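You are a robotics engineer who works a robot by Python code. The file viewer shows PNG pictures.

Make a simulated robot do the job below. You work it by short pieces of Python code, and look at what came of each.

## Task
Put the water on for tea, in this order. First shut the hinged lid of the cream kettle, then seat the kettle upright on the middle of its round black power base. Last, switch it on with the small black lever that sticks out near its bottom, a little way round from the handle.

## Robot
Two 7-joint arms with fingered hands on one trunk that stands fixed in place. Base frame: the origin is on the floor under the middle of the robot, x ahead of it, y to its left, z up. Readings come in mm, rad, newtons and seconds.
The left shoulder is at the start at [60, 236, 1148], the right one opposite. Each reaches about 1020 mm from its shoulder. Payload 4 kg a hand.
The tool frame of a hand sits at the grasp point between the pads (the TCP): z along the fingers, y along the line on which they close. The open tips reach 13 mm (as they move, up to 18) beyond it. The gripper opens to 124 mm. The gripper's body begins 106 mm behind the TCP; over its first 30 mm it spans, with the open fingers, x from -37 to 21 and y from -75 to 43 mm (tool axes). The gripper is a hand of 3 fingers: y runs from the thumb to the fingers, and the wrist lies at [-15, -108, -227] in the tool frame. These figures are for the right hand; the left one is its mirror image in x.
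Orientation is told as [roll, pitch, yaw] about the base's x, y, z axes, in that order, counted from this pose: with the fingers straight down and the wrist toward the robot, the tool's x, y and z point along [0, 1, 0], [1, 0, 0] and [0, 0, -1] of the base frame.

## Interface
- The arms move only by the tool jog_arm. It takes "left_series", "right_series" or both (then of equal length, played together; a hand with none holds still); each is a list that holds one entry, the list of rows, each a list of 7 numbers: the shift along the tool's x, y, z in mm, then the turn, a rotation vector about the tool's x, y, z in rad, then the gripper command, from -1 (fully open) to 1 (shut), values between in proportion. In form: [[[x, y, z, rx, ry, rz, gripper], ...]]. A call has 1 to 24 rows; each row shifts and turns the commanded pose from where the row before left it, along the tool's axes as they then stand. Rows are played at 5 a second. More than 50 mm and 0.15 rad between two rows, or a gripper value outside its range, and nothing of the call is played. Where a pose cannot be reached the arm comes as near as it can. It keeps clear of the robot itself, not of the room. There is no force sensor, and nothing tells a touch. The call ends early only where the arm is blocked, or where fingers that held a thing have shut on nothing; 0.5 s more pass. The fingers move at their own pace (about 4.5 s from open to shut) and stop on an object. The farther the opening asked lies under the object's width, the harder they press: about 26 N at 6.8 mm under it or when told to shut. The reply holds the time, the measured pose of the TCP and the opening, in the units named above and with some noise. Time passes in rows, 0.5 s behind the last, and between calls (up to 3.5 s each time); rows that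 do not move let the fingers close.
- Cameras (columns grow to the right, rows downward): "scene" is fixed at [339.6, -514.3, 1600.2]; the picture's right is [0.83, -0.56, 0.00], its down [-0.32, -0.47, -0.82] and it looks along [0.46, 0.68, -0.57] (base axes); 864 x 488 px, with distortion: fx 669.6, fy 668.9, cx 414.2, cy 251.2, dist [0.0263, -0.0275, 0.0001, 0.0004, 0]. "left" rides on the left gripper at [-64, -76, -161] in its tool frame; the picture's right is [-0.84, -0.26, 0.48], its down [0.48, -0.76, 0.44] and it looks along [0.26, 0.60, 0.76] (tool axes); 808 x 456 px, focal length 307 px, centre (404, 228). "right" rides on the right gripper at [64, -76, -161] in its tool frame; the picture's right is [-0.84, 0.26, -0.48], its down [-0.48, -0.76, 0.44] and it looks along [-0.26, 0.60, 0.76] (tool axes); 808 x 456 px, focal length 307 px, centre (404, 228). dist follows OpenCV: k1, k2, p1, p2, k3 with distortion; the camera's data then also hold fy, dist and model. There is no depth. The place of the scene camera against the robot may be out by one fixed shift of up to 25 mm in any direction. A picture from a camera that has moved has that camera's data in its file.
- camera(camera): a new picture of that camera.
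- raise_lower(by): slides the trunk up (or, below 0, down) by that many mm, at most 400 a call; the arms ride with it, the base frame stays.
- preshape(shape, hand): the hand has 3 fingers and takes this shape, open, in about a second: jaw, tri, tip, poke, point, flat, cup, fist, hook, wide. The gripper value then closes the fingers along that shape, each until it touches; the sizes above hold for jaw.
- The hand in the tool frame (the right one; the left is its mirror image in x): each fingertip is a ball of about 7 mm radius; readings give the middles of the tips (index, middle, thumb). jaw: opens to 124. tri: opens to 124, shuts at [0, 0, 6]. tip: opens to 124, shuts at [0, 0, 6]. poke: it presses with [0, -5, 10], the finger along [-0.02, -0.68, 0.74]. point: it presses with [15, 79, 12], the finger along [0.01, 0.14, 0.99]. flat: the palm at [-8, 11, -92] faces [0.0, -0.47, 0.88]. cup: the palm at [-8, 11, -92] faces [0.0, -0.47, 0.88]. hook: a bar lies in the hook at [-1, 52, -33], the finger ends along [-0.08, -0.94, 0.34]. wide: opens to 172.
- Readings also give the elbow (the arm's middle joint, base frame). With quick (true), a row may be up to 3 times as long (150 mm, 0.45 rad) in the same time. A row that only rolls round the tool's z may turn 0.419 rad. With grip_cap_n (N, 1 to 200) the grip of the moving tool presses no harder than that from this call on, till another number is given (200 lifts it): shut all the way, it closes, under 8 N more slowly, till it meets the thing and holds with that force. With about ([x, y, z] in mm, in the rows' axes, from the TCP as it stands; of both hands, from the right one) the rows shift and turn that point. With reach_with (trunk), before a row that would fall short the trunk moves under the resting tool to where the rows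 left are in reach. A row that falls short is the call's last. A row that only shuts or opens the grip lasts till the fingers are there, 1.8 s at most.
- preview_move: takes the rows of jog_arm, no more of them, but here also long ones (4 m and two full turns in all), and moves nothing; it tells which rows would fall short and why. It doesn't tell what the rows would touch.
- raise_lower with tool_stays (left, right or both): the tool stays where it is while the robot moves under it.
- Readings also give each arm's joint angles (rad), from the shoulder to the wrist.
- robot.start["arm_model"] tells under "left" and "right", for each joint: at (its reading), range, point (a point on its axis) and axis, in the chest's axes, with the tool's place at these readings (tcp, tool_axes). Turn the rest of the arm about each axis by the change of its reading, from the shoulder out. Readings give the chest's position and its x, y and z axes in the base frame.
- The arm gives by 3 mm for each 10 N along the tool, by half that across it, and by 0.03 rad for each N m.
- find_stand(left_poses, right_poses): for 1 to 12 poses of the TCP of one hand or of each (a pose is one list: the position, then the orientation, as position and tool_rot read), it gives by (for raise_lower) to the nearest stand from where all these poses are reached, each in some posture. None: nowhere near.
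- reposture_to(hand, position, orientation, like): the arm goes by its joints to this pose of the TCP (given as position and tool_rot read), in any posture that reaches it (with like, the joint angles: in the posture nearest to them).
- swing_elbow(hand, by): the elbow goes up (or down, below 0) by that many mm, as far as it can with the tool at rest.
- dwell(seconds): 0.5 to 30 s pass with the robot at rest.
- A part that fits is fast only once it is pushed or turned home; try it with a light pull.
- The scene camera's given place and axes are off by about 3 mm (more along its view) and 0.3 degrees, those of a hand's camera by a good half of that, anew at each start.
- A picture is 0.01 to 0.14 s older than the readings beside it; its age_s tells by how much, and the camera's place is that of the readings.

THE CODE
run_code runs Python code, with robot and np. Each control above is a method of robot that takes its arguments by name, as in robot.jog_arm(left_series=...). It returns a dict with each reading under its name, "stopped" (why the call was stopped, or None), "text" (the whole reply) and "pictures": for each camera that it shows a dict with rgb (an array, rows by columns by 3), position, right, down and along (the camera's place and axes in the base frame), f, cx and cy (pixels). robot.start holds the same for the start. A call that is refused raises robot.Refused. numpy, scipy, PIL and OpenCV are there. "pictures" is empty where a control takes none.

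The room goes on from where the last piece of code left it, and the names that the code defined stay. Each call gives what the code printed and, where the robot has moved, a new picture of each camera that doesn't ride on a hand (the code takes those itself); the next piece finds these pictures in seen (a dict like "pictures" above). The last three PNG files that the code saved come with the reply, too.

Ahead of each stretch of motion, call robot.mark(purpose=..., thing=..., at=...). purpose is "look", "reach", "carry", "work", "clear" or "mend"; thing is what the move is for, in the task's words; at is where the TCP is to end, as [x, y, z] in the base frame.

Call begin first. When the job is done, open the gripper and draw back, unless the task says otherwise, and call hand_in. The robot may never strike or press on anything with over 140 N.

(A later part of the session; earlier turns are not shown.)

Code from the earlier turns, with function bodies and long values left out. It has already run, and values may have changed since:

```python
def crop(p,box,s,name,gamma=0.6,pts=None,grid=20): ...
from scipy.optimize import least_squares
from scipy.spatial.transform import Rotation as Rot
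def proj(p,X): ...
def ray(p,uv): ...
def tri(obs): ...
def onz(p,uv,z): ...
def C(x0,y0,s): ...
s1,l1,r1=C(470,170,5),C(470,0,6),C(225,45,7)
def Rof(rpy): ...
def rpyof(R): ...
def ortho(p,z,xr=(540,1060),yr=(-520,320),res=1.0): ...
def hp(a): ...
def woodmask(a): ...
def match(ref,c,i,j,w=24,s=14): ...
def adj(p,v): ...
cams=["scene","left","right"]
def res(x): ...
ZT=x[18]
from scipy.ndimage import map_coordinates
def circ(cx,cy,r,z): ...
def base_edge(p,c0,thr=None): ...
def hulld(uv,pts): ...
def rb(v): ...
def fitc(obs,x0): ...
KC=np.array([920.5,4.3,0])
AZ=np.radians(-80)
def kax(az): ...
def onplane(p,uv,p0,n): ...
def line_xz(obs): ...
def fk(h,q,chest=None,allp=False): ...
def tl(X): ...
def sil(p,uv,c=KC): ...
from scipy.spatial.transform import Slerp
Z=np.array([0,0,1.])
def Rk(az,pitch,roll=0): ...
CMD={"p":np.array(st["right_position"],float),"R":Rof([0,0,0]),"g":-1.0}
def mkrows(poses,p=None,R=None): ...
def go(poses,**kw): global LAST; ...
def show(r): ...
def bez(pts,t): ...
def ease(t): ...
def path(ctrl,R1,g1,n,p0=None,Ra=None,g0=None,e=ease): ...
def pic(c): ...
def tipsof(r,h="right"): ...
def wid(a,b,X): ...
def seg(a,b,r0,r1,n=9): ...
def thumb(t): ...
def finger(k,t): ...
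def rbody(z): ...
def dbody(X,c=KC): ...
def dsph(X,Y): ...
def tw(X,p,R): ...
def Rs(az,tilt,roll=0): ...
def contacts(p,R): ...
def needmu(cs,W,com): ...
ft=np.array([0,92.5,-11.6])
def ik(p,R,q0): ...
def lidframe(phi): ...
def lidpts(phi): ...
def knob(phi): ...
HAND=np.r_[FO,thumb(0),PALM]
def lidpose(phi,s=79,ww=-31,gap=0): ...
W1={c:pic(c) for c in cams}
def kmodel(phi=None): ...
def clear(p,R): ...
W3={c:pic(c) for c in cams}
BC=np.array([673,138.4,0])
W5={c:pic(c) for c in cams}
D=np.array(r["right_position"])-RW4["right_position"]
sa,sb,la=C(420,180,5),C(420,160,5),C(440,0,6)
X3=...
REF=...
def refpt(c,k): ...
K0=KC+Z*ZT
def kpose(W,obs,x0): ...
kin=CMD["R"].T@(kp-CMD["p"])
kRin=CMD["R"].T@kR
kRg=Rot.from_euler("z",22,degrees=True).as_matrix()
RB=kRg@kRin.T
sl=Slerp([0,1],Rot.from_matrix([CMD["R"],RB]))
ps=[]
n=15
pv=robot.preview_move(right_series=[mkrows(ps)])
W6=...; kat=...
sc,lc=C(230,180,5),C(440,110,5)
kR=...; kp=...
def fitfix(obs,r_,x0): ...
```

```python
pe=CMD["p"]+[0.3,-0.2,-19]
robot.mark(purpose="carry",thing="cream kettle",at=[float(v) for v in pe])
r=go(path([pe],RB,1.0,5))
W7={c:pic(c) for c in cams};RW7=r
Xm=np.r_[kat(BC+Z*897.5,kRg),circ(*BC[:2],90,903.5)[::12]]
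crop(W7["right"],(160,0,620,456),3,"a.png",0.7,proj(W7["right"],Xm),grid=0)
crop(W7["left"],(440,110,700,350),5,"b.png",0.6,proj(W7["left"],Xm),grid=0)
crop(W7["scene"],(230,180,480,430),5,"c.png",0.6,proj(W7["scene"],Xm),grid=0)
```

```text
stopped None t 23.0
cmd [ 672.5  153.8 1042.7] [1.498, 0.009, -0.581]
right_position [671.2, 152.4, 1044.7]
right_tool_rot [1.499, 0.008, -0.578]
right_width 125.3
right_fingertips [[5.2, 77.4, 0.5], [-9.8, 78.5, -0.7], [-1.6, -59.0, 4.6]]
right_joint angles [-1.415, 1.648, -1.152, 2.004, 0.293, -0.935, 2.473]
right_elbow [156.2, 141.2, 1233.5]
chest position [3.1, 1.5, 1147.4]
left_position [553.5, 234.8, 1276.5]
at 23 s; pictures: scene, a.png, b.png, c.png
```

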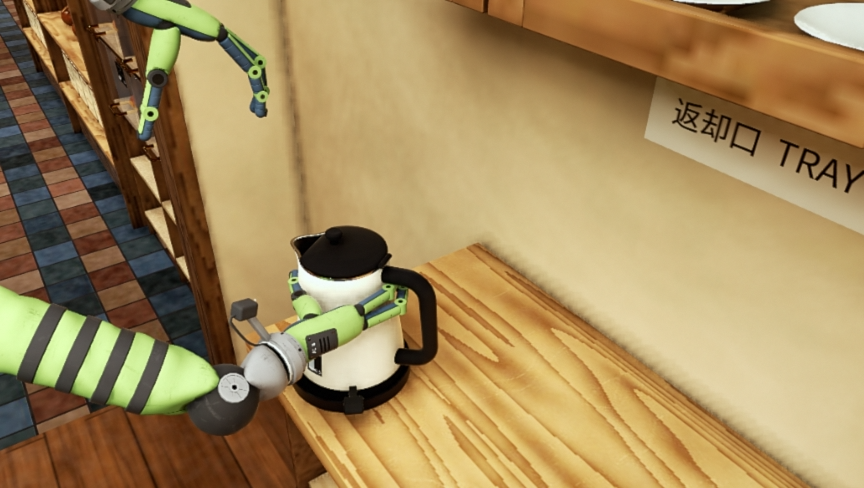

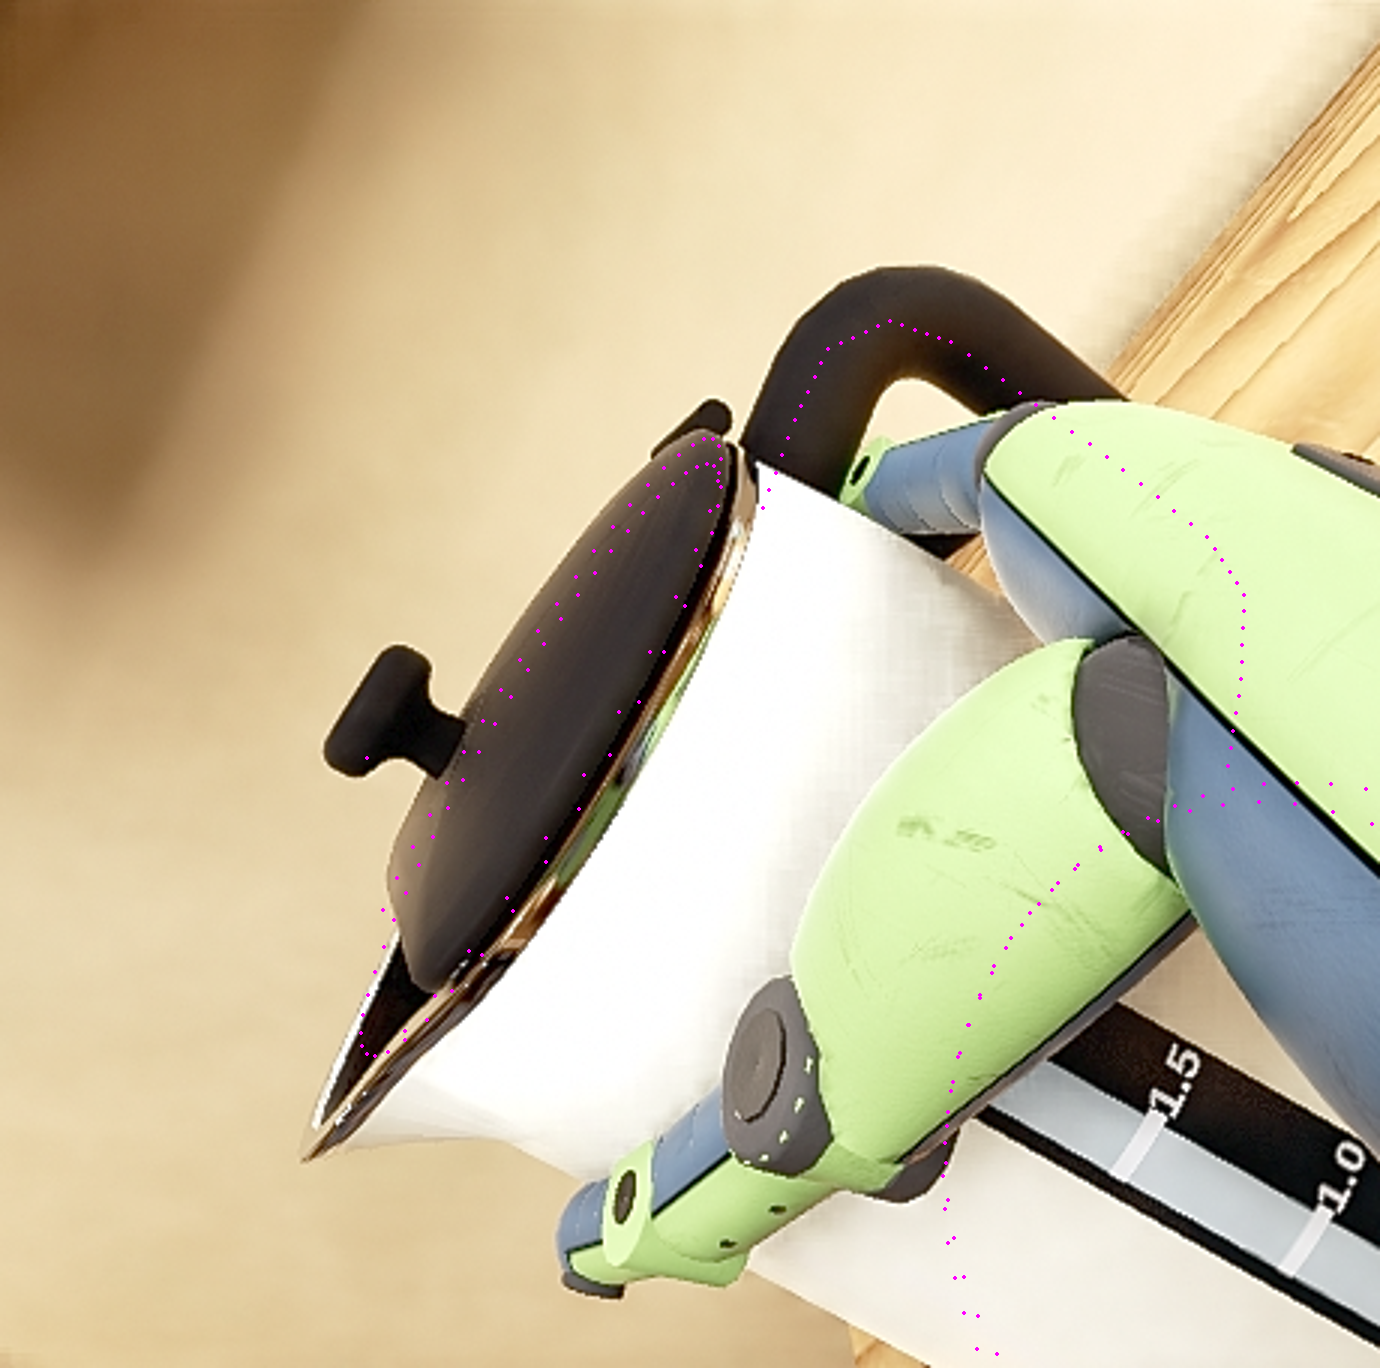

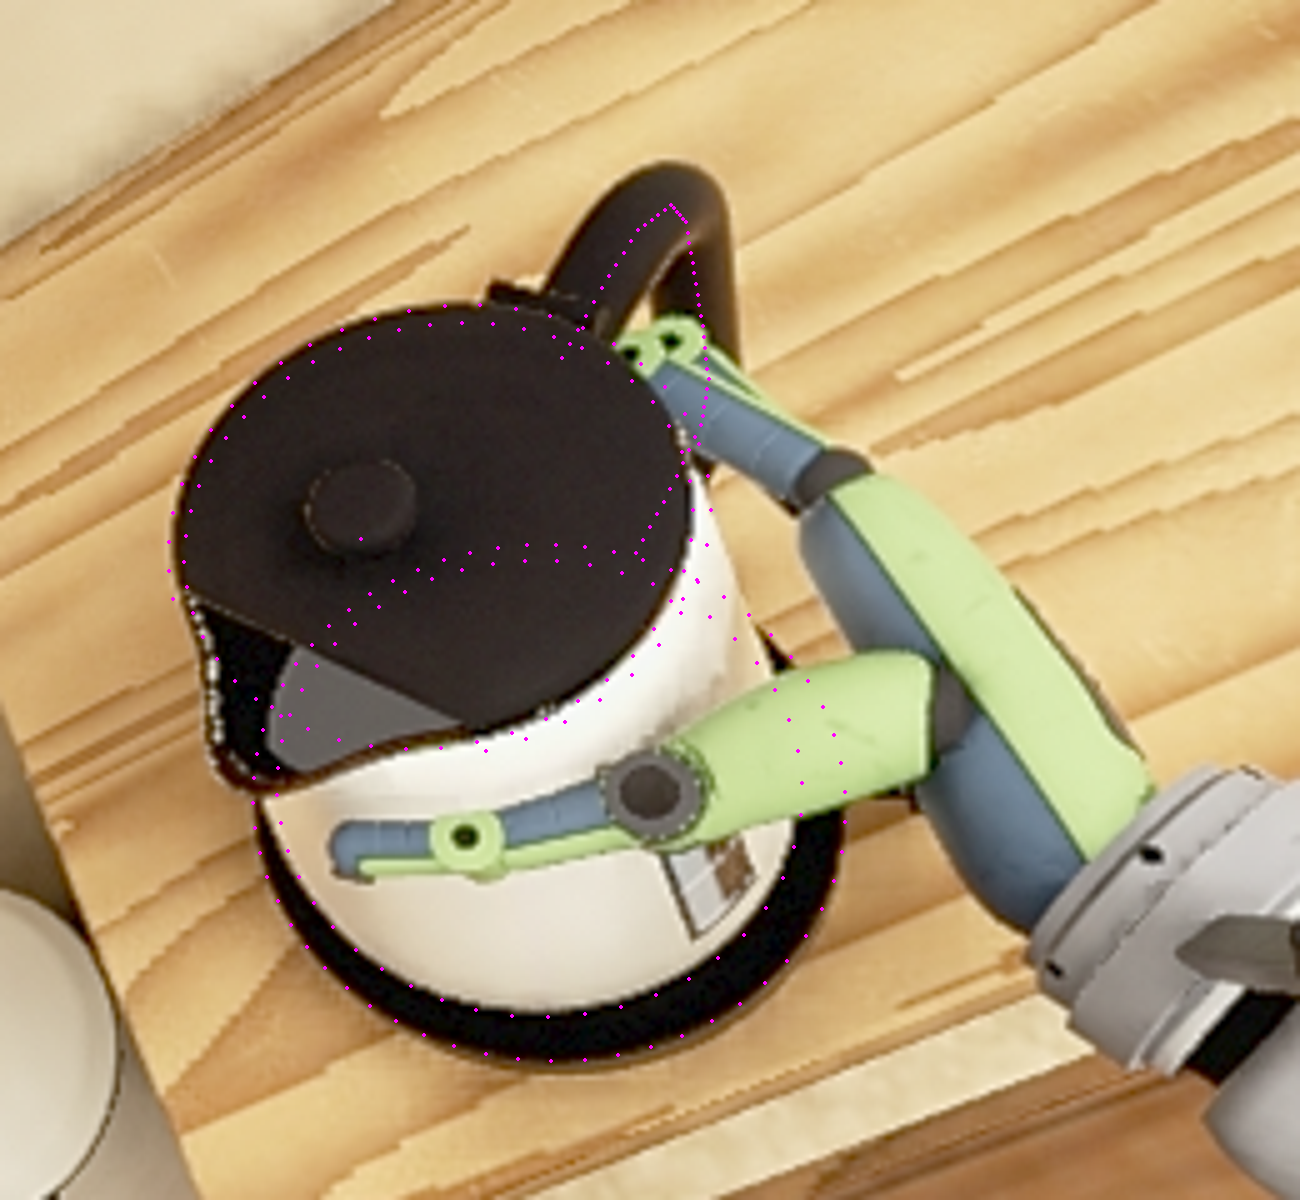

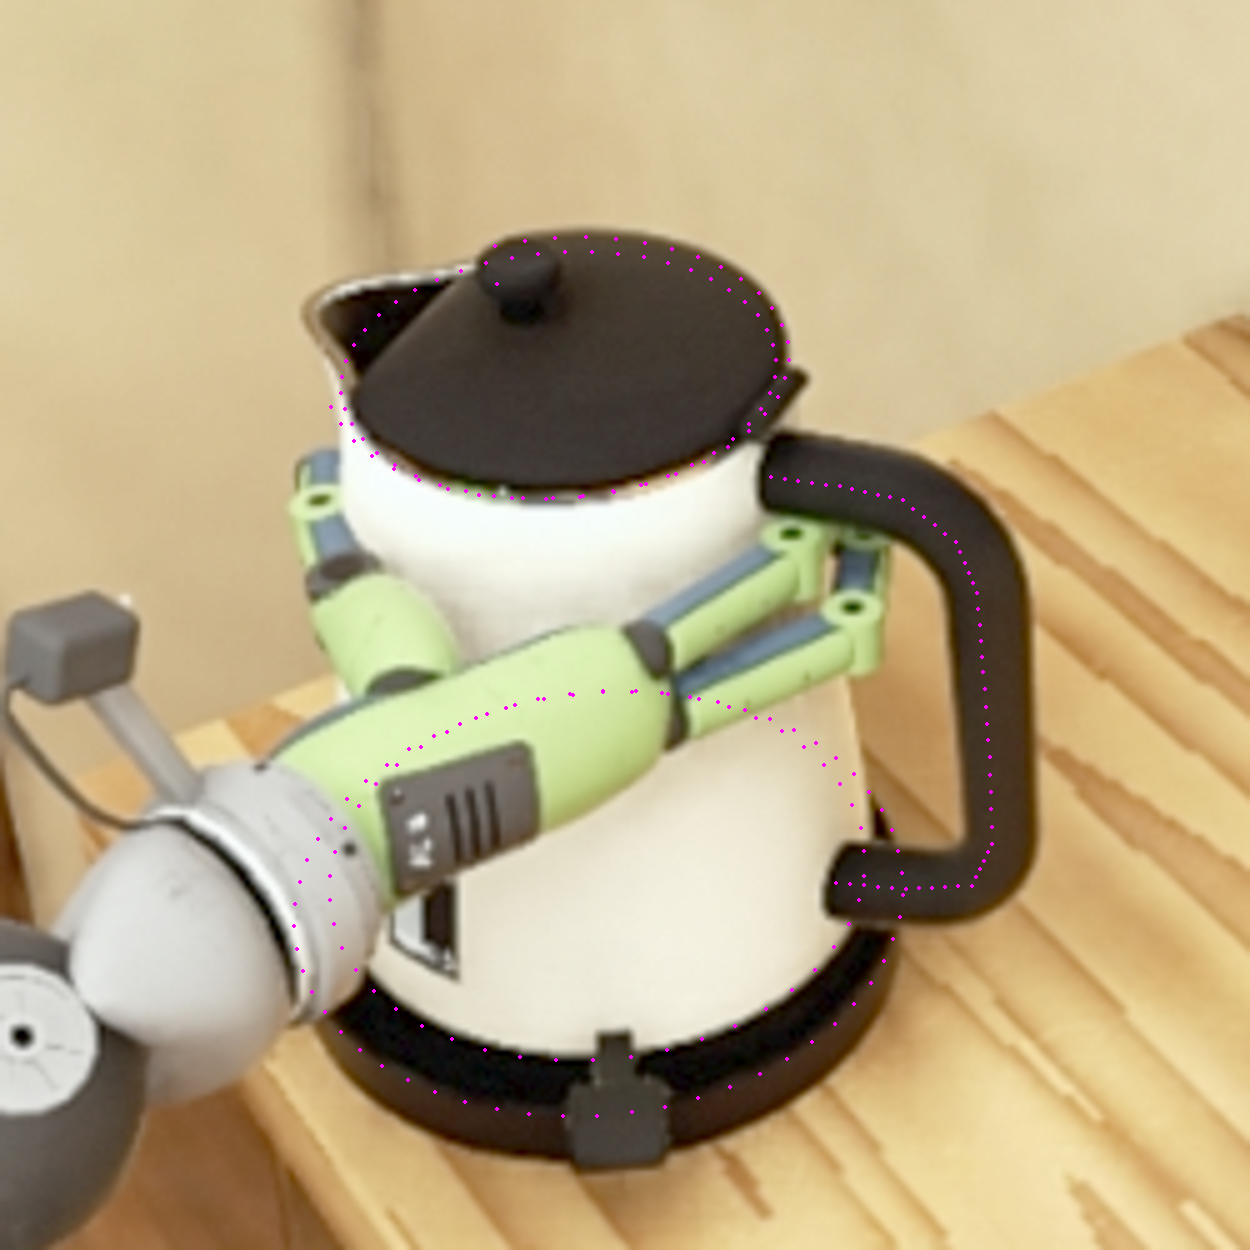

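```python
kp,kR=kpose(W7,{"scene":dict(spout=sc(305,315),knob=sc(519,265),hinge=sc(807,376),t1=sc(570,1169),t2=sc(668,1166),root=sc(614,1033),gBL=sc(392,944),gBR=sc(458,980)),
"left":dict(spout=lc(231,787),knob=lc(361,508),hinge=lc(489,289),gBL=lc(692,941),gBR=lc(759,881))},np.r_[BC+Z*900,0,0,.38])
print("white",fitfix([(W7["scene"],[sc(*a) for a in [(375,978),(430,1020),(500,1046),(570,1056),(660,1049),(740,1024),(800,986),(850,932)]]),(W7["left"],[lc(*a) for a in [(280,858),(325,926),(400,982),(480,1007),(560,1011),(650,990),(730,941),(775,882),(795,825)]])],78.8,[673,138,930]))
print("lid",fitfix([(W7["scene"],[sc(*a) for a in [(356,415),(430,471),(550,490),(670,471),(787,350),(760,283),(695,245),(595,230)]]),(W7["left"],[lc(*a) for a in [(174,540),(205,440),(280,362),(370,316),(460,301),(668,412),(694,505),(665,613),(600,682)]])],59.5,[673,138,1112]))
def toK(p,R,kp_,kR_): return K0+kR_.T@(p-kp_),kR_.T@R
print(clear(*toK(np.array(RW7["right_position"]),Rof(RW7["right_tool_rot"]),kp,kR)))
u2,w2=kax(AZ+np.radians(22));f=CMD["p"]+RB@ft-BC;print(f@u2,f@w2,f[2])
LA=np.radians(-140+22);ul,wl=kax(LA);LV=BC+ul*112+Z*921;print(LV)
RO=Rs(52,6);po=BC+u2*88-w2*40+Z*1036-RO@ft
for az,tilt in [(50,25),(50,35),(50,45),(62,35),(62,50),(35,40)]:
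    Rv=Rs(az,tilt)
    print(az,tilt,robot.preview_move(right_series=[mkrows([(po,RO,-1),(LV+ul*25+Z*90,Rs(az,tilt*.7),-1),(LV+Z*30,Rv,-1),(LV-Z*8,Rv,-1),(LV+ul*70+Z*130,Rv,-1)])])["text"].split("right fingertips")[0])
```

```text
bottom centre [674.9 137.  897.8] rot deg [-0.3 -0.1 21.7] rms 0.65
white (array([675. , 139.3, 913.1]), np.float64(0.5175129491245433))
lid (array([ 674.8,  138.5, 1095.8]), np.float64(0.7000622152181752))
[ 2.2  2.9 32.7]
75.49589361987793 35.930212406555476 1042.6494411459882
[620.4  39.5 921. ]
50 25 every row is in reach

50 35 every row is in reach

50 45 every row is in reach

62 35 every row is in reach

62 50 every row is in reach

35 40 every row is in reach
at 23 s; pictures: scene
```

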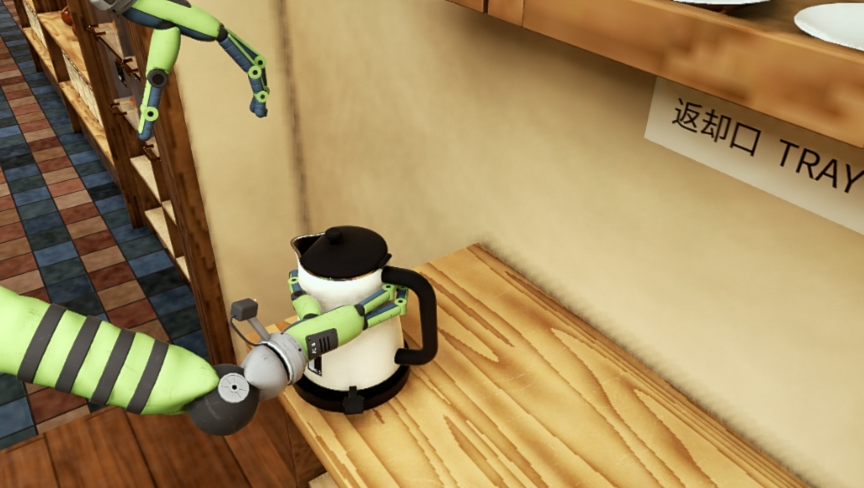

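```python
kp=np.array([674.9,138.3,897.6]);kR=Rot.from_euler("z",21.8,degrees=True).as_matrix();KB=kp*[1,1,0]
u2,w2=kax(AZ+np.radians(21.8));ul,wl=kax(np.radians(-140+21.8));LV=KB+ul*113+Z*921
fw=kax(np.radians(55))[0]
RV=Rot.from_rotvec(fw*np.radians(20)).as_matrix()@Rs(55,52);print(RV.round(2).tolist())
mt=np.array([-8.8,92.4,-11.4])
pv_=LV+Z*(7+14)-RV@mt;fv=pv_+RV@ft
f0=CMD["p"]+RB@ft
ctrl=[f0,KB+u2*92+w2*8+Z*1034,KB+u2*100-w2*40+Z*1046,KB+u2*72-w2*105+Z*1040,fv+ul*8+Z*45,fv]
sl=Slerp([0,1],Rot.from_matrix([RB,RV]));n=16;ps=[(CMD["p"]-Z*0.0,RB,-1.0)]
for t in np.arange(1,n+1)/n:
    e=ease(t);R=sl(ease(np.clip((t-.25)/.75,0,1))).as_matrix();ps.append((bez(ctrl,e)-R@ft,R,-1.0))
for p,R,g in ps: print(p,clear(*toK(p,R,kp,kR)),"wrist",p+R@[-15,-108,-227],"low",round((tw(HAND,p,R)[:,2]-HAND[:,3]).min()))
rows=np.array(mkrows(ps));print(np.linalg.norm(rows[:,:3],axis=1).max(),np.linalg.norm(rows[:,3:6],axis=1).max())
print(robot.preview_move(right_series=[mkrows(ps+[(pv_-Z*26,RV,-1),(pv_+Z*120+ul*90,RV,-1)])])["text"])
```

```text
[[0.62, 0.77, 0.13], [0.52, -0.54, 0.66], [0.58, -0.34, -0.74]]
[ 672.5  153.8 1042.7] [ 0.9  4.3 33.5] wrist [ 457.4   22.9 1045.3] low 1022
[ 671.8  152.4 1042.3] [ 1.7  4.8 34.5] wrist [ 456.7   21.5 1044.9] low 1021
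[ 669.6  148.3 1041.3] [ 4.6  6.3 37.5] wrist [ 454.5   17.3 1043.9] low 1020
[ 665.2  141.5 1040.2] [ 9.2  7.9 40.7] wrist [ 450.1   10.5 1042.9] low 1019
[ 657.7  132.6 1039.6] [10.6  9.6 43.3] wrist [ 442.6    1.7 1042.2] low 1018
[ 646.2  122.3 1039.6] [12.6 12.8 45.3] wrist [ 431.4   -9.  1046. ] low 1020
[ 630.7  111.8 1039.9] [16.1 20.3 45.5] wrist [ 417.2  -20.6 1057.4] low 1022
[ 612.4  102.4 1039.2] [21.3 35.3 51.2] wrist [ 401.7  -31.  1074.3] low 1020
[ 593.6   95.4 1036.2] [27.7 52.8 62.8] wrist [ 388.1  -38.1 1094. ] low 1015
[ 577.2   91.6 1030. ] [31.8 69.5 75.5] wrist [ 379.8  -40.6 1113.5] low 1007
[ 565.    90.7 1020.6] [33.2 81.5 87.8] wrist [ 378.8  -38.2 1130.7] low 994
[ 558.   92. 1009.] [31.8 88.8 99.3] wrist [ 385.3  -31.7 1144.3] low 980
[555.2  94.4 996.9] [ 28.4  85.8 106.6] wrist [ 397.1  -22.8 1154. ] low 966
[555.2  97.  985.9] [ 24.3  79.2 106.3] wrist [ 411.   -13.5 1160.3] low 953
[556.1  99.  977.4] [ 20.9  74.5 103.4] wrist [ 423.4   -5.6 1164.1] low 943
[557.  100.2 972. ] [ 18.7  71.9 101.1] wrist [ 431.9   -0.4 1166. ] low 937
[557.4 100.6 970.3] [ 18.   71.1 100.2] wrist [ 434.8    1.4 1166.6] low 935
20.57752522215389 0.11550206700659811
every row is in reach
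right fingertips at the last pose, as now bent (base frame): [[577.0, -18.0, 1068.0], [568.0, -28.0, 1059.0], [469.0, 55.0, 1107.0]]
at 23 s; pictures: scene
```

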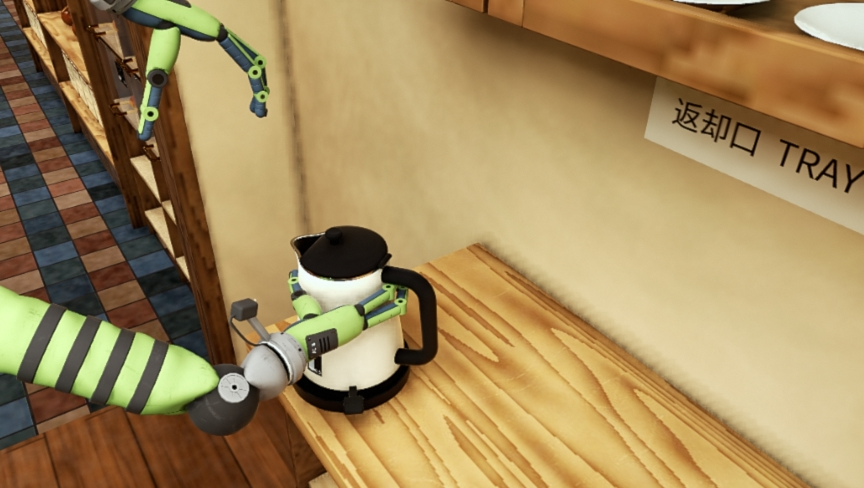

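```python
robot.mark(purpose="clear",thing="cream kettle",at=[float(v) for v in ps[0][0]])
r=go(ps[:1])
if r["stopped"] is None and r["right_width"]>155:
    robot.mark(purpose="reach",thing="small black lever of the kettle",at=[float(v) for v in pv_])
    r=go(ps[1:])
print(tipsof(r))
W8={c:pic(c) for c in cams};RW8=r
LP=np.array([KB+ul*a+wl*b+Z*921 for a,b in [(97,-12),(97,12),(123.5,12),(123.5,-12),(113,0),(78,0)]])
Xm=np.r_[kat(kp,kR),circ(*BC[:2],90,903.5)[::12],LP]
crop(W8["right"],(160,0,620,456),3,"a.png",0.6,proj(W8["right"],Xm),grid=0)
crop(W8["left"],(440,110,700,350),5,"b.png",0.6,proj(W8["left"],Xm),grid=0)
crop(W8["scene"],(230,180,480,430),5,"c.png",0.6,proj(W8["scene"],Xm),grid=0)
```

```text
stopped None t 25.0
cmd [ 672.5  153.8 1042.7] [1.498, 0.009, -0.581]
right_position [670.7, 152.6, 1042.4]
right_tool_rot [1.498, 0.011, -0.579]
right_width 171.7
right_fingertips [[8.2, 94.5, -13.0], [-8.7, 92.2, -12.2], [0.7, -91.9, -14.8]]
right_joint angles [-1.412, 1.648, -1.15, 2.0, 0.293, -0.934, 2.473]
right_elbow [157.3, 141.2, 1234.4]
chest position [2.3, 1.1, 1146.5]
left_position [553.4, 234.3, 1276.3]
stopped None t 29.4
cmd [557.4 100.6 970.3] [0.663, 0.349, -0.611]
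right_position [556.2, 98.7, 969.1]
right_tool_rot [0.665, 0.35, -0.61]
right_width 171.7
right_fingertips [[7.9, 93.7, -12.0], [-8.7, 92.2, -12.2], [0.7, -91.9, -14.8]]
right_joint angles [-1.272, 0.963, -0.885, 2.136, -0.923, -0.251, 2.59]
right_elbow [188.0, -9.3, 1449.5]
chest position [2.3, 0.8, 1146.6]
left_position [553.4, 234.4, 1276.4]
[[ 631.7   44.5  950.4]
 [ 620.1   36.5  941.5]
 [ 483.9  138.7 1012. ]]
at 29 s; pictures: scene, a.png, b.png, c.png
```

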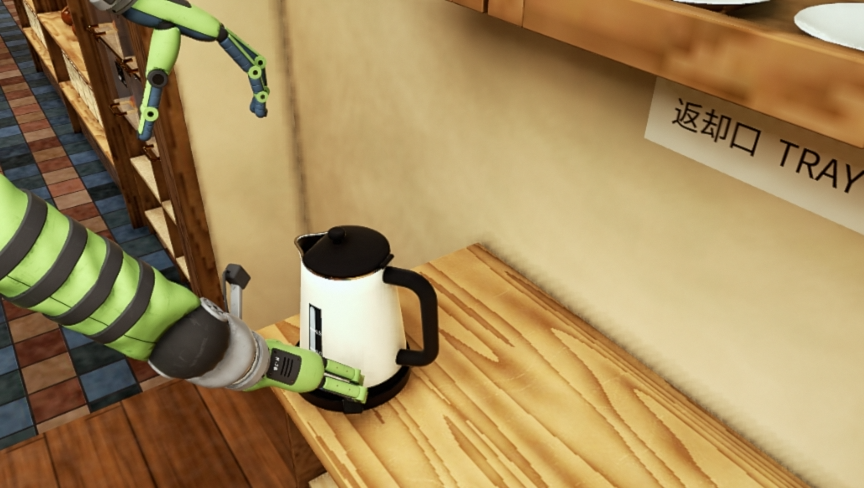

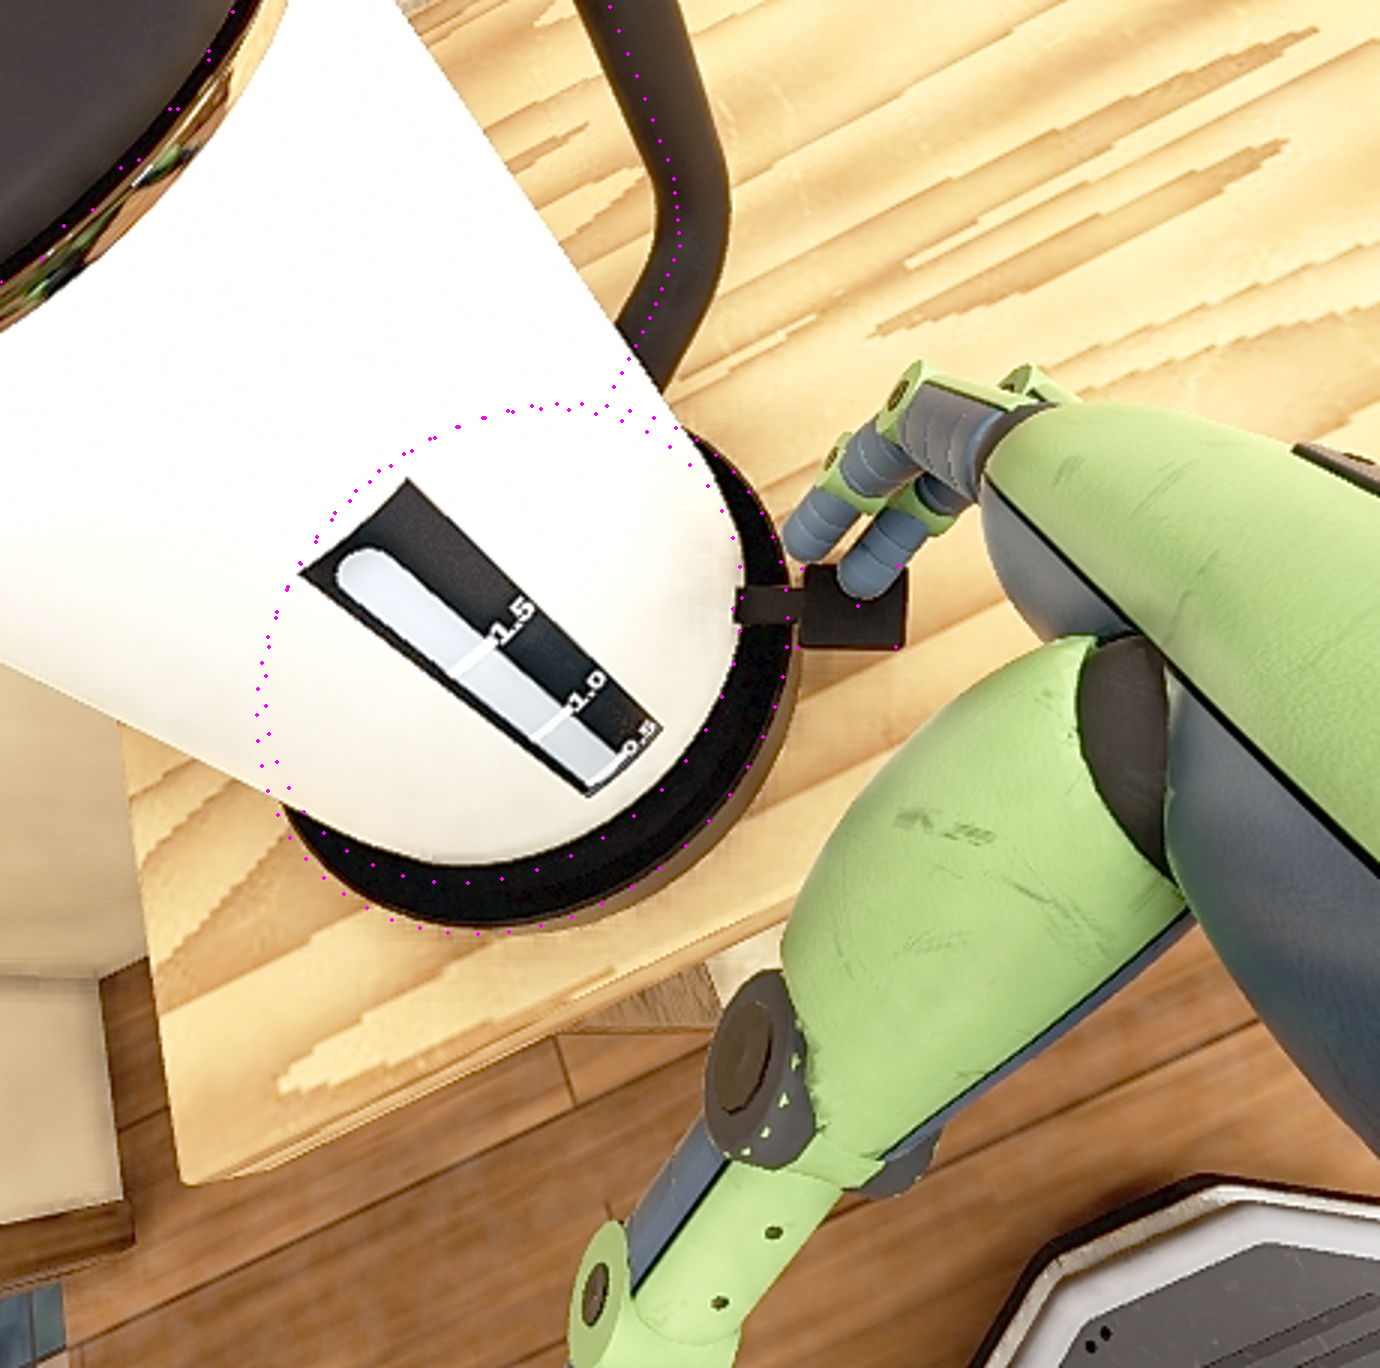

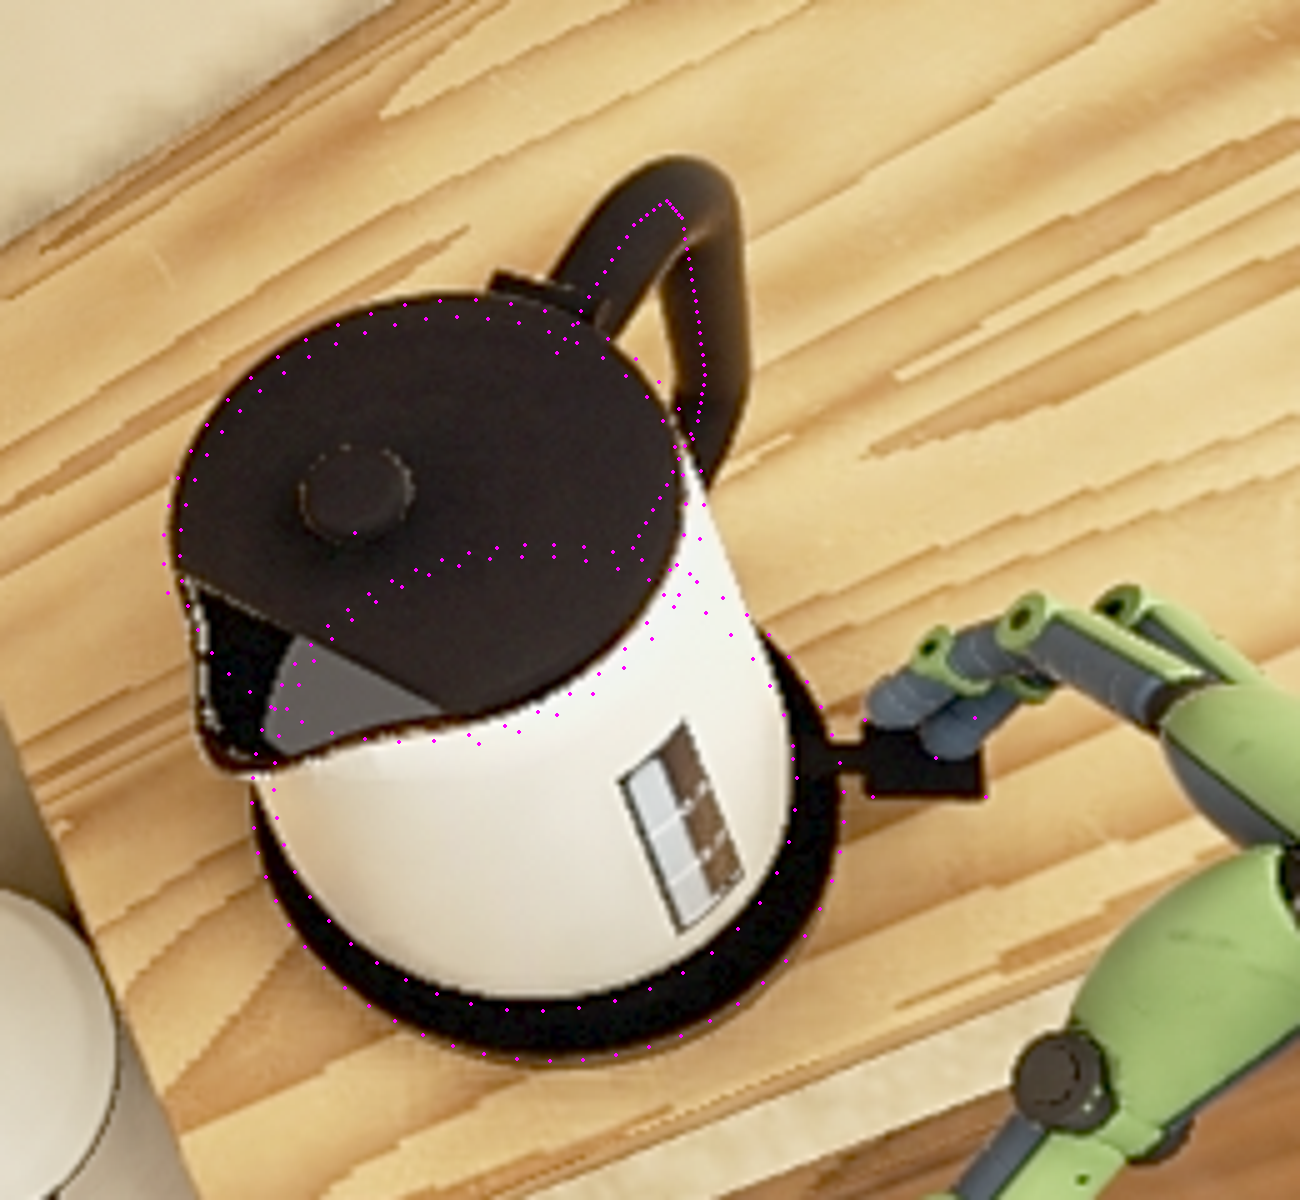

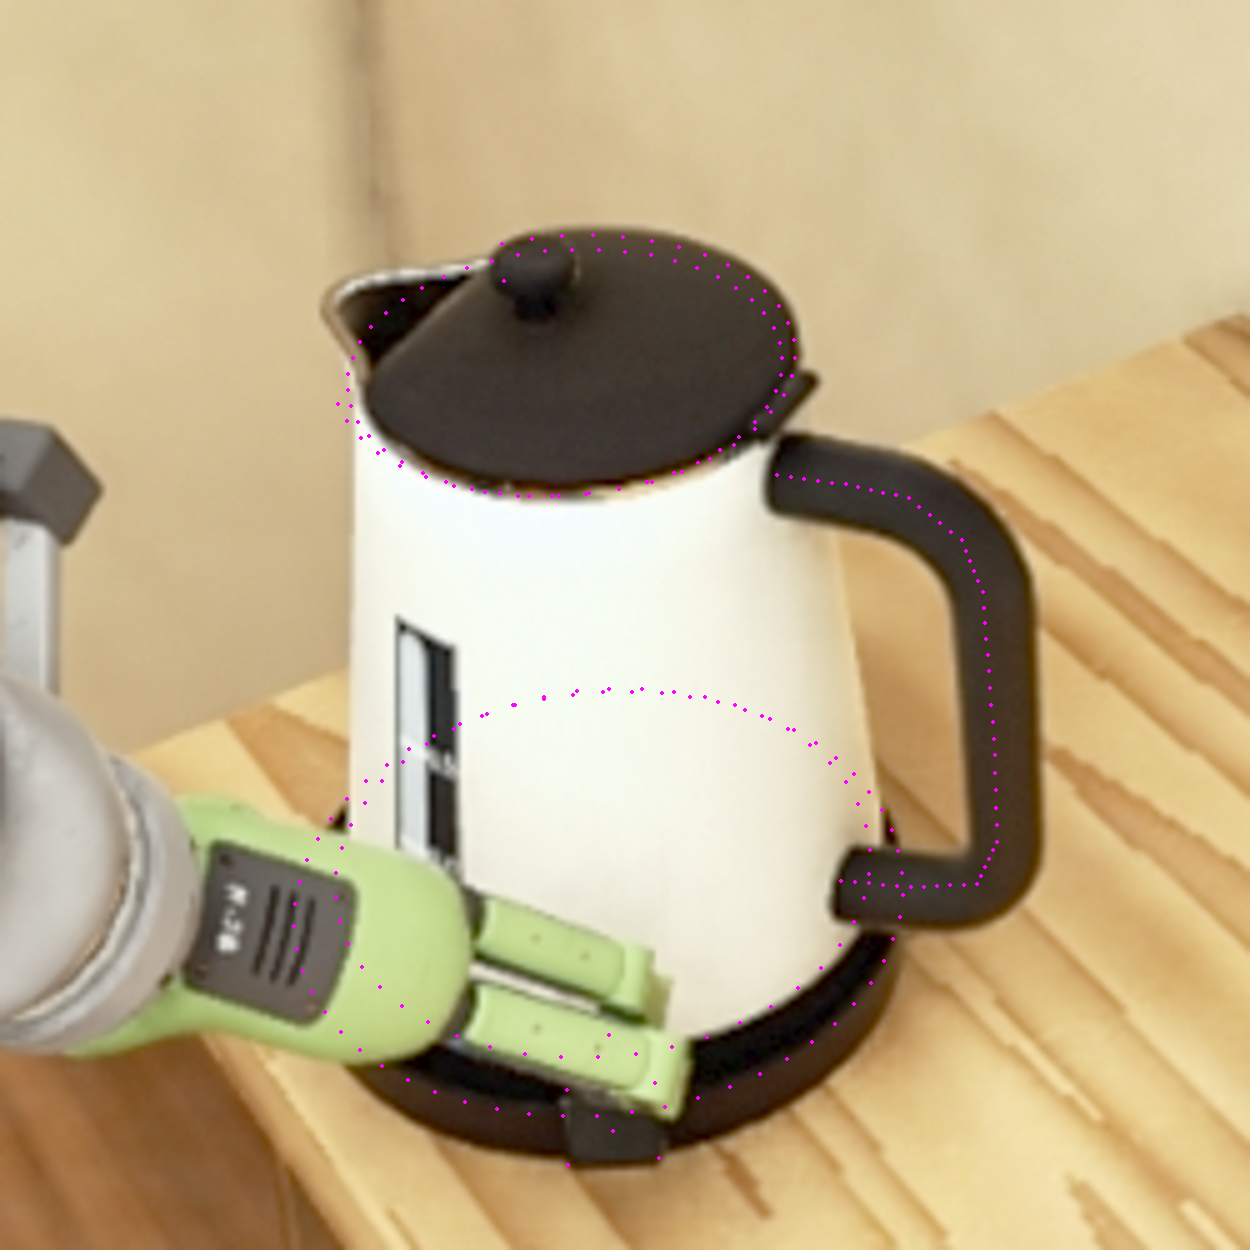

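```python
def edges_along(p,X,ctr,test,span=7):
    uv=proj(p,X);c=proj(p,ctr)[0];out=[]
    img=p["rgb"].astype(float)
    for q in uv:
        d=(q-c)/np.linalg.norm(q-c);t=np.arange(-span,span,.1);xy=q+t[:,None]*d
        s=np.array([map_coordinates(img[...,k],[xy[:,1],xy[:,0]],order=1) for k in range(3)]).T
        i=test(s)
        if i is not None: out.append(xy[i])
    return np.array(out)
def t_white(s):
    g=s.mean(1)
    if g[0]<150 or s[0,2]<120 or g[-20:].max()>45: return None
    return int(np.argmax(g<(g[0]+g[-1])/2))
def t_base(s):
    if s[0].max()>60 or s[-1,0]<150 or s[-1,0]-s[-1,1]<12 or s[-1,0]-s[-1,2]<55: return None
    return int(np.argmax(s[:,0]>125))
def measure(W,kp0,b0):
    EW={c:edges_along(W[c],circ(kp0[0],kp0[1],78.8,913.5)[::8],[kp0[0],kp0[1],913.5],t_white,6 if c!="right" else 9) for c in cams}
    EB={c:np.vstack([e for e in [edges_along(W[c],circ(b0[0],b0[1],90.2,zz)[::8],[b0[0],b0[1],zz],t_base) for zz in [883,903]] if len(e)]) for c in cams}
    print({c:(len(EW[c]),len(EB[c])) for c in cams})
    print("kettle ring",fitfix([(W[c],EW[c]) for c in cams if len(EW[c])],78.8,[kp0[0],kp0[1],913]),fitc([(W[c],EW[c]) for c in cams if len(EW[c])],[kp0[0],kp0[1],78.8,913]))
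    def rb(v,cs):
        X=np.r_[circ(v[0],v[1],90.2,903.5),circ(v[0],v[1],90.2,ZT)]
        return np.concatenate([hulld(proj(W[c],X),EB[c]) for c in cs])
    for cs in [cams]+[[c] for c in cams]:
        s=least_squares(rb,b0[:2],args=(cs,),loss="soft_l1")
        s2_=least_squares(lambda v:np.concatenate([hulld(proj(W[c],circ(v[0],v[1],78.8,913.5)),EW[c]) for c in cs]),kp0[:2],loss="soft_l1")
        print(cs,"base",s.x,s.fun.std().round(2),"kettle",s2_.x,s2_.fun.std().round(2))
    return EW,EB
EW,EB=measure(W8,[677,138],[674,139])
rc=C(160,0,3)
G={"gTL":dict(scene=sc(397,616),left=lc(616,778),right=rc(298,573)),"gTR":dict(scene=sc(456,649),left=lc(686,720),right=rc(408,477)),"gBL":dict(left=lc(681,937),right=rc(588,799)),"gBR":dict(left=lc(747,875),right=rc(663,728)),
"t1":dict(scene=sc(569,1166),left=lc(985,800),right=rc(906,647)),"knob":dict(scene=sc(534,263),left=lc(355,493)),"spout":dict(scene=sc(324,310),left=lc(221,769)),"hinge":dict(scene=sc(818,378),left=lc(493,278))}
A=[];Bq=[]
for k,v in G.items():
    X,e=tri([(W8[c],v[c]) for c in v]);print(k,X,e,"dz",round(X[2]-X3[k][2],1));A.append(np.array(X3[k])-K0);Bq.append(X)
kp,kR=kpose(W8,{"scene":{k:v["scene"] for k,v in G.items() if "scene" in v},"left":{k:v["left"] for k,v in G.items() if k in REF["left"]}},np.r_[kp,0,0,.38])
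print("lid",fitfix([(W8["scene"],[sc(*a) for a in [(370,410),(440,467),(560,486),(680,468),(800,350),(772,281),(705,241),(610,226)]]),(W8["left"],[lc(*a) for a in [(170,525),(203,425),(280,346),(370,302),(460,290),(665,408),(686,495),(655,598),(590,668)]])],59.5,[673,138,1112]))
crop(W8["right"],(235,120,475,330),6,"a.png",0.35,grid=0)
crop(W8["left"],(480,220,650,335),8,"b.png",0.35,grid=0)
```

```text
{'scene': (14, 28), 'left': (31, 56), 'right': (40, 56)}
kettle ring (array([678.8, 136.4, 915. ]), np.float64(0.7740595521391024)) (array([678. , 136.1,  78.1, 915. ]), np.float64(0.7432109701543315))
['scene', 'left', 'right'] base [674.2 136.9] 1.02 kettle [679.1 136.6] 0.81
['scene'] base [674.9 137.5] 0.84 kettle [678.3 138.6] 0.33
['left'] base [673.6 139.1] 0.79 kettle [679.  137.3] 0.26
['right'] base [674.2 136.4] 0.67 kettle [679.2 135.9] 0.82
gTL [ 614.5  127.2 1040.6] [[0.2, 0.6], [0.4, -0.1], [-2.8, 0.1]] dz 14.6
gTR [ 620.6  106.  1040.9] [[-0.0, 0.7], [0.6, -0.8], [-3.0, 1.3]] dz 14.3
gBL [602.4 125.1 929.6] [[0.0, -0.1], [-0.0, 0.2]] dz 11.7
gBR [611.3 100.  928.4] [[0.0, -0.3], [-0.1, 0.5]] dz 9.6
t1 [605.4  34.4 920.7] [[-0.3, 0.4], [1.1, -0.4], [-2.1, 0.2]] dz 14.8
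knob [ 672.5  148.4 1119.8] [[-0.3, 0.3], [-0.2, -0.4]] dz 14.9
spout [ 638.7  206.7 1087.6] [[1.4, -1.0], [0.9, 1.8]] dz 9.5
hinge [ 723.7   91.  1095.5] [[-0.4, 0.5], [-0.3, -0.5]] dz 16.9
bottom centre [677.3 136.7 897.5] rot deg [-0.   0.2 20. ] rms 0.63
lid (array([ 678.5,  137.7, 1096. ]), np.float64(0.6871632483773228))
at 29 s; pictures: a.png, b.png
```

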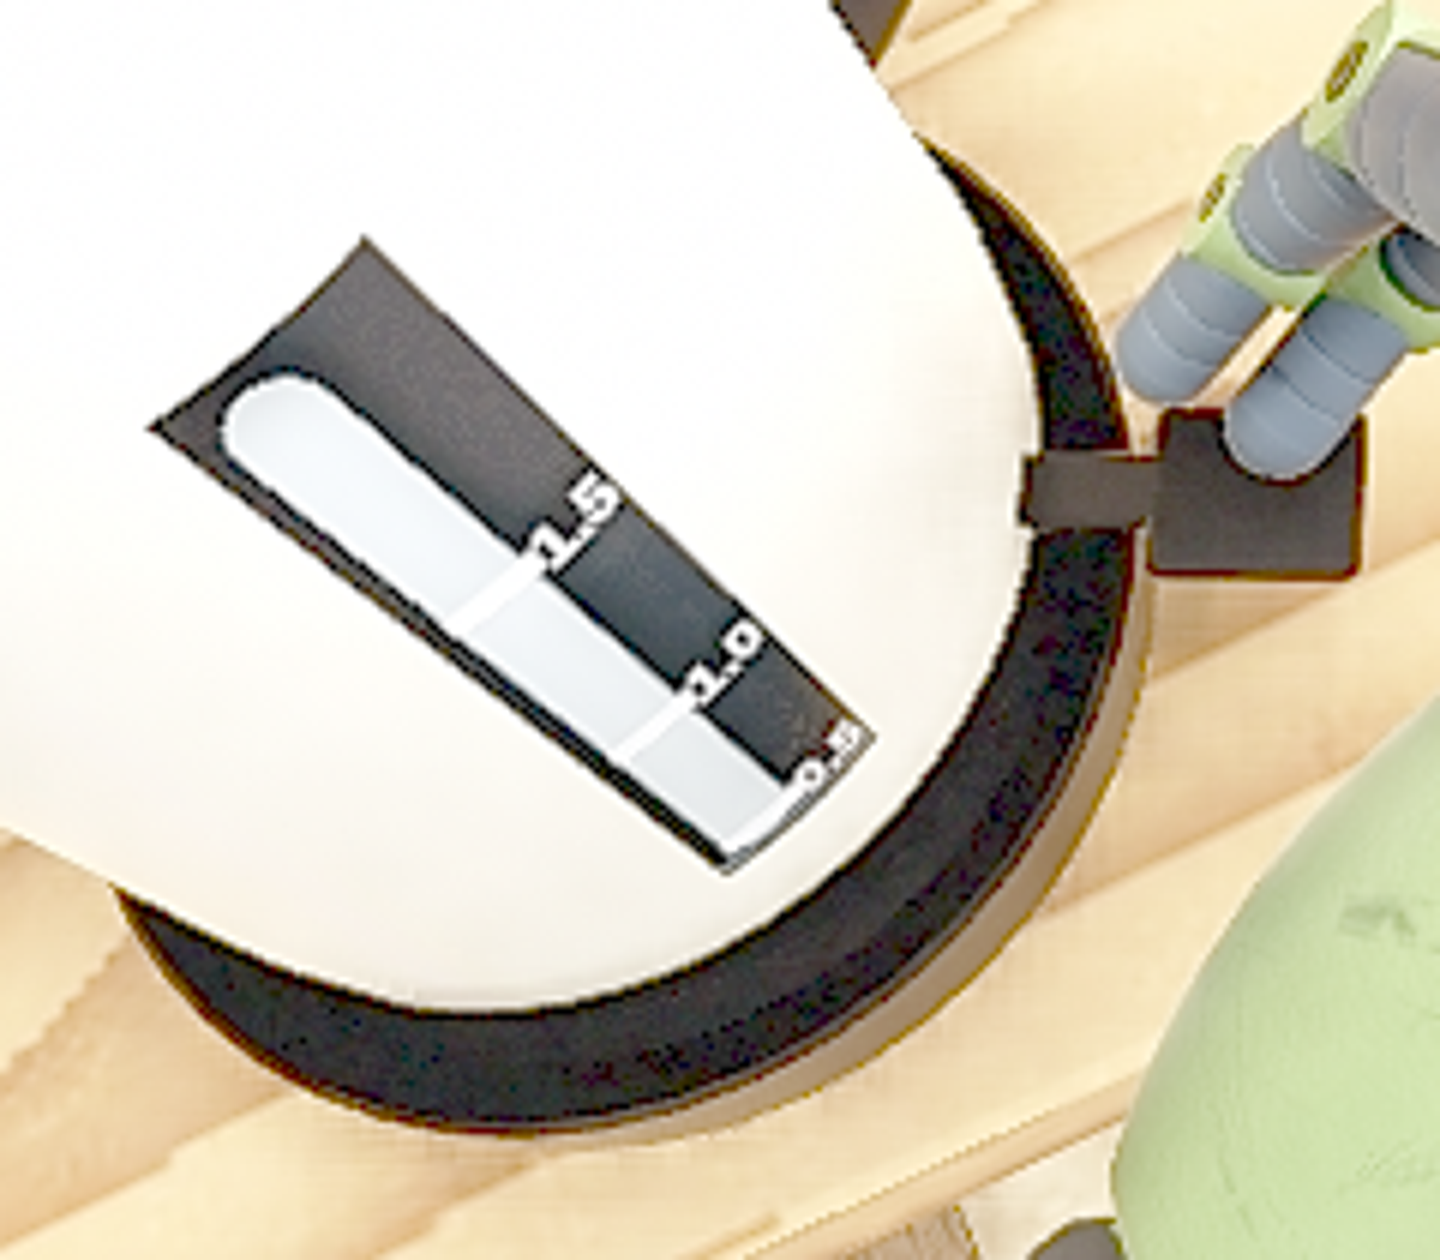

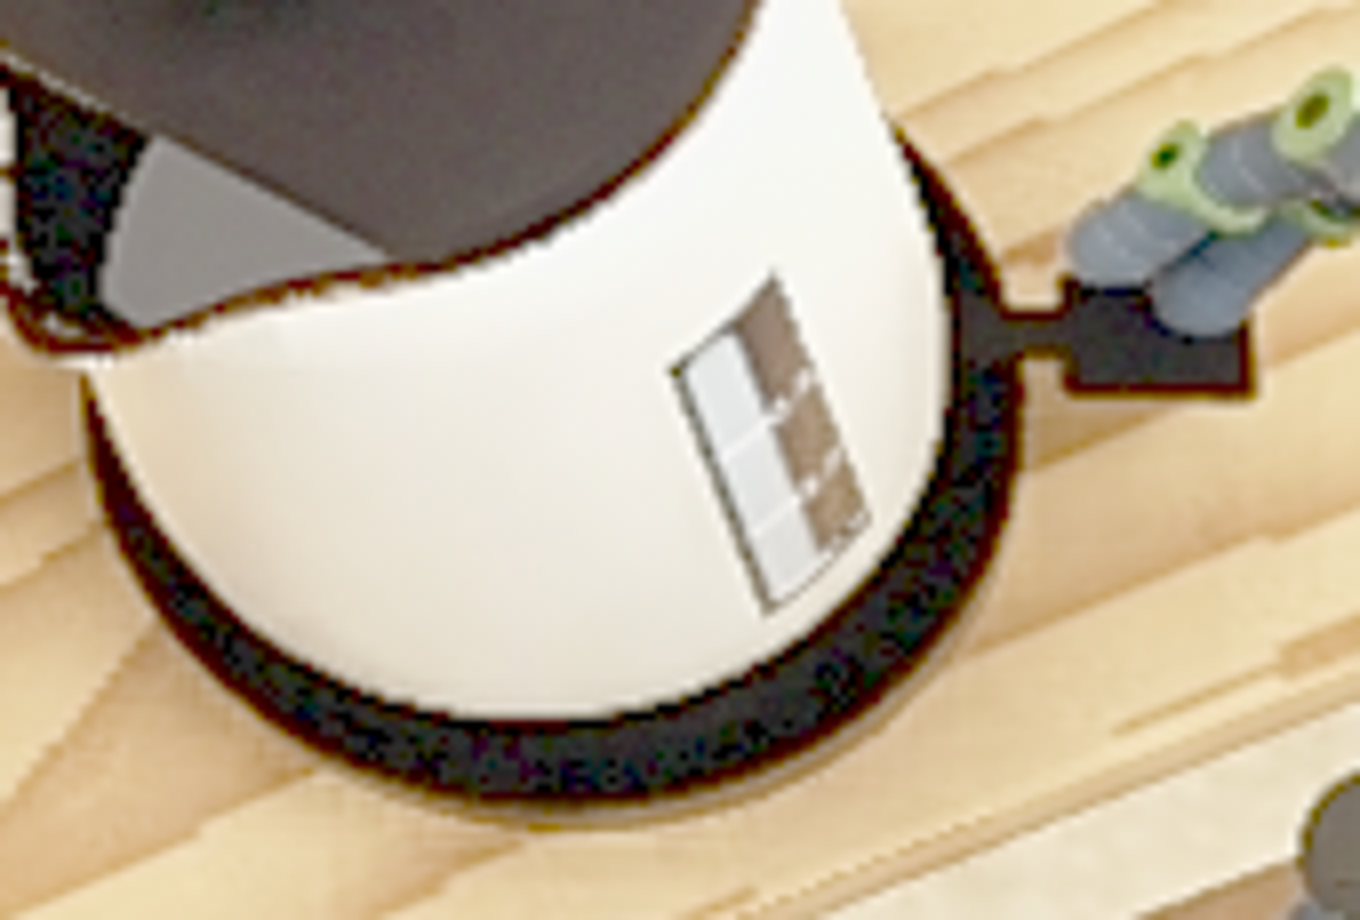

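```python
pe=CMD["p"]+[1.2,1.5,-23.5]
robot.mark(purpose="work",thing="small black lever of the kettle",at=[float(v) for v in pe])
r=go(path([pe],RV,-1.0,6));print(tipsof(r))
W9={c:pic(c) for c in cams};RW9=r
crop(W9["right"],(235,120,475,330),6,"a.png",0.45,grid=0)
crop(W9["left"],(480,220,650,335),8,"b.png",0.45,grid=0)
crop(W9["scene"],(230,180,480,430),5,"c.png",0.6,grid=0)
```

```text
stopped None t 31.1
cmd [558.6 102.1 946.8] [0.663, 0.349, -0.611]
right_position [557.8, 100.1, 947.1]
right_tool_rot [0.662, 0.343, -0.609]
right_width 171.7
right_fingertips [[7.9, 93.7, -12.0], [-9.0, 93.5, -12.8], [0.7, -91.9, -14.8]]
right_joint angles [-1.276, 1.044, -0.899, 2.131, -0.85, -0.311, 2.56]
right_elbow [191.7, 13.6, 1427.8]
chest position [2.2, 0.7, 1146.6]
left_position [553.5, 234.5, 1277.4]
[[633.5  45.9 929.1]
 [622.7  36.6 920. ]
 [485.3 140.3 989.4]]
at 31 s; pictures: scene, a.png, b.png, c.png
```

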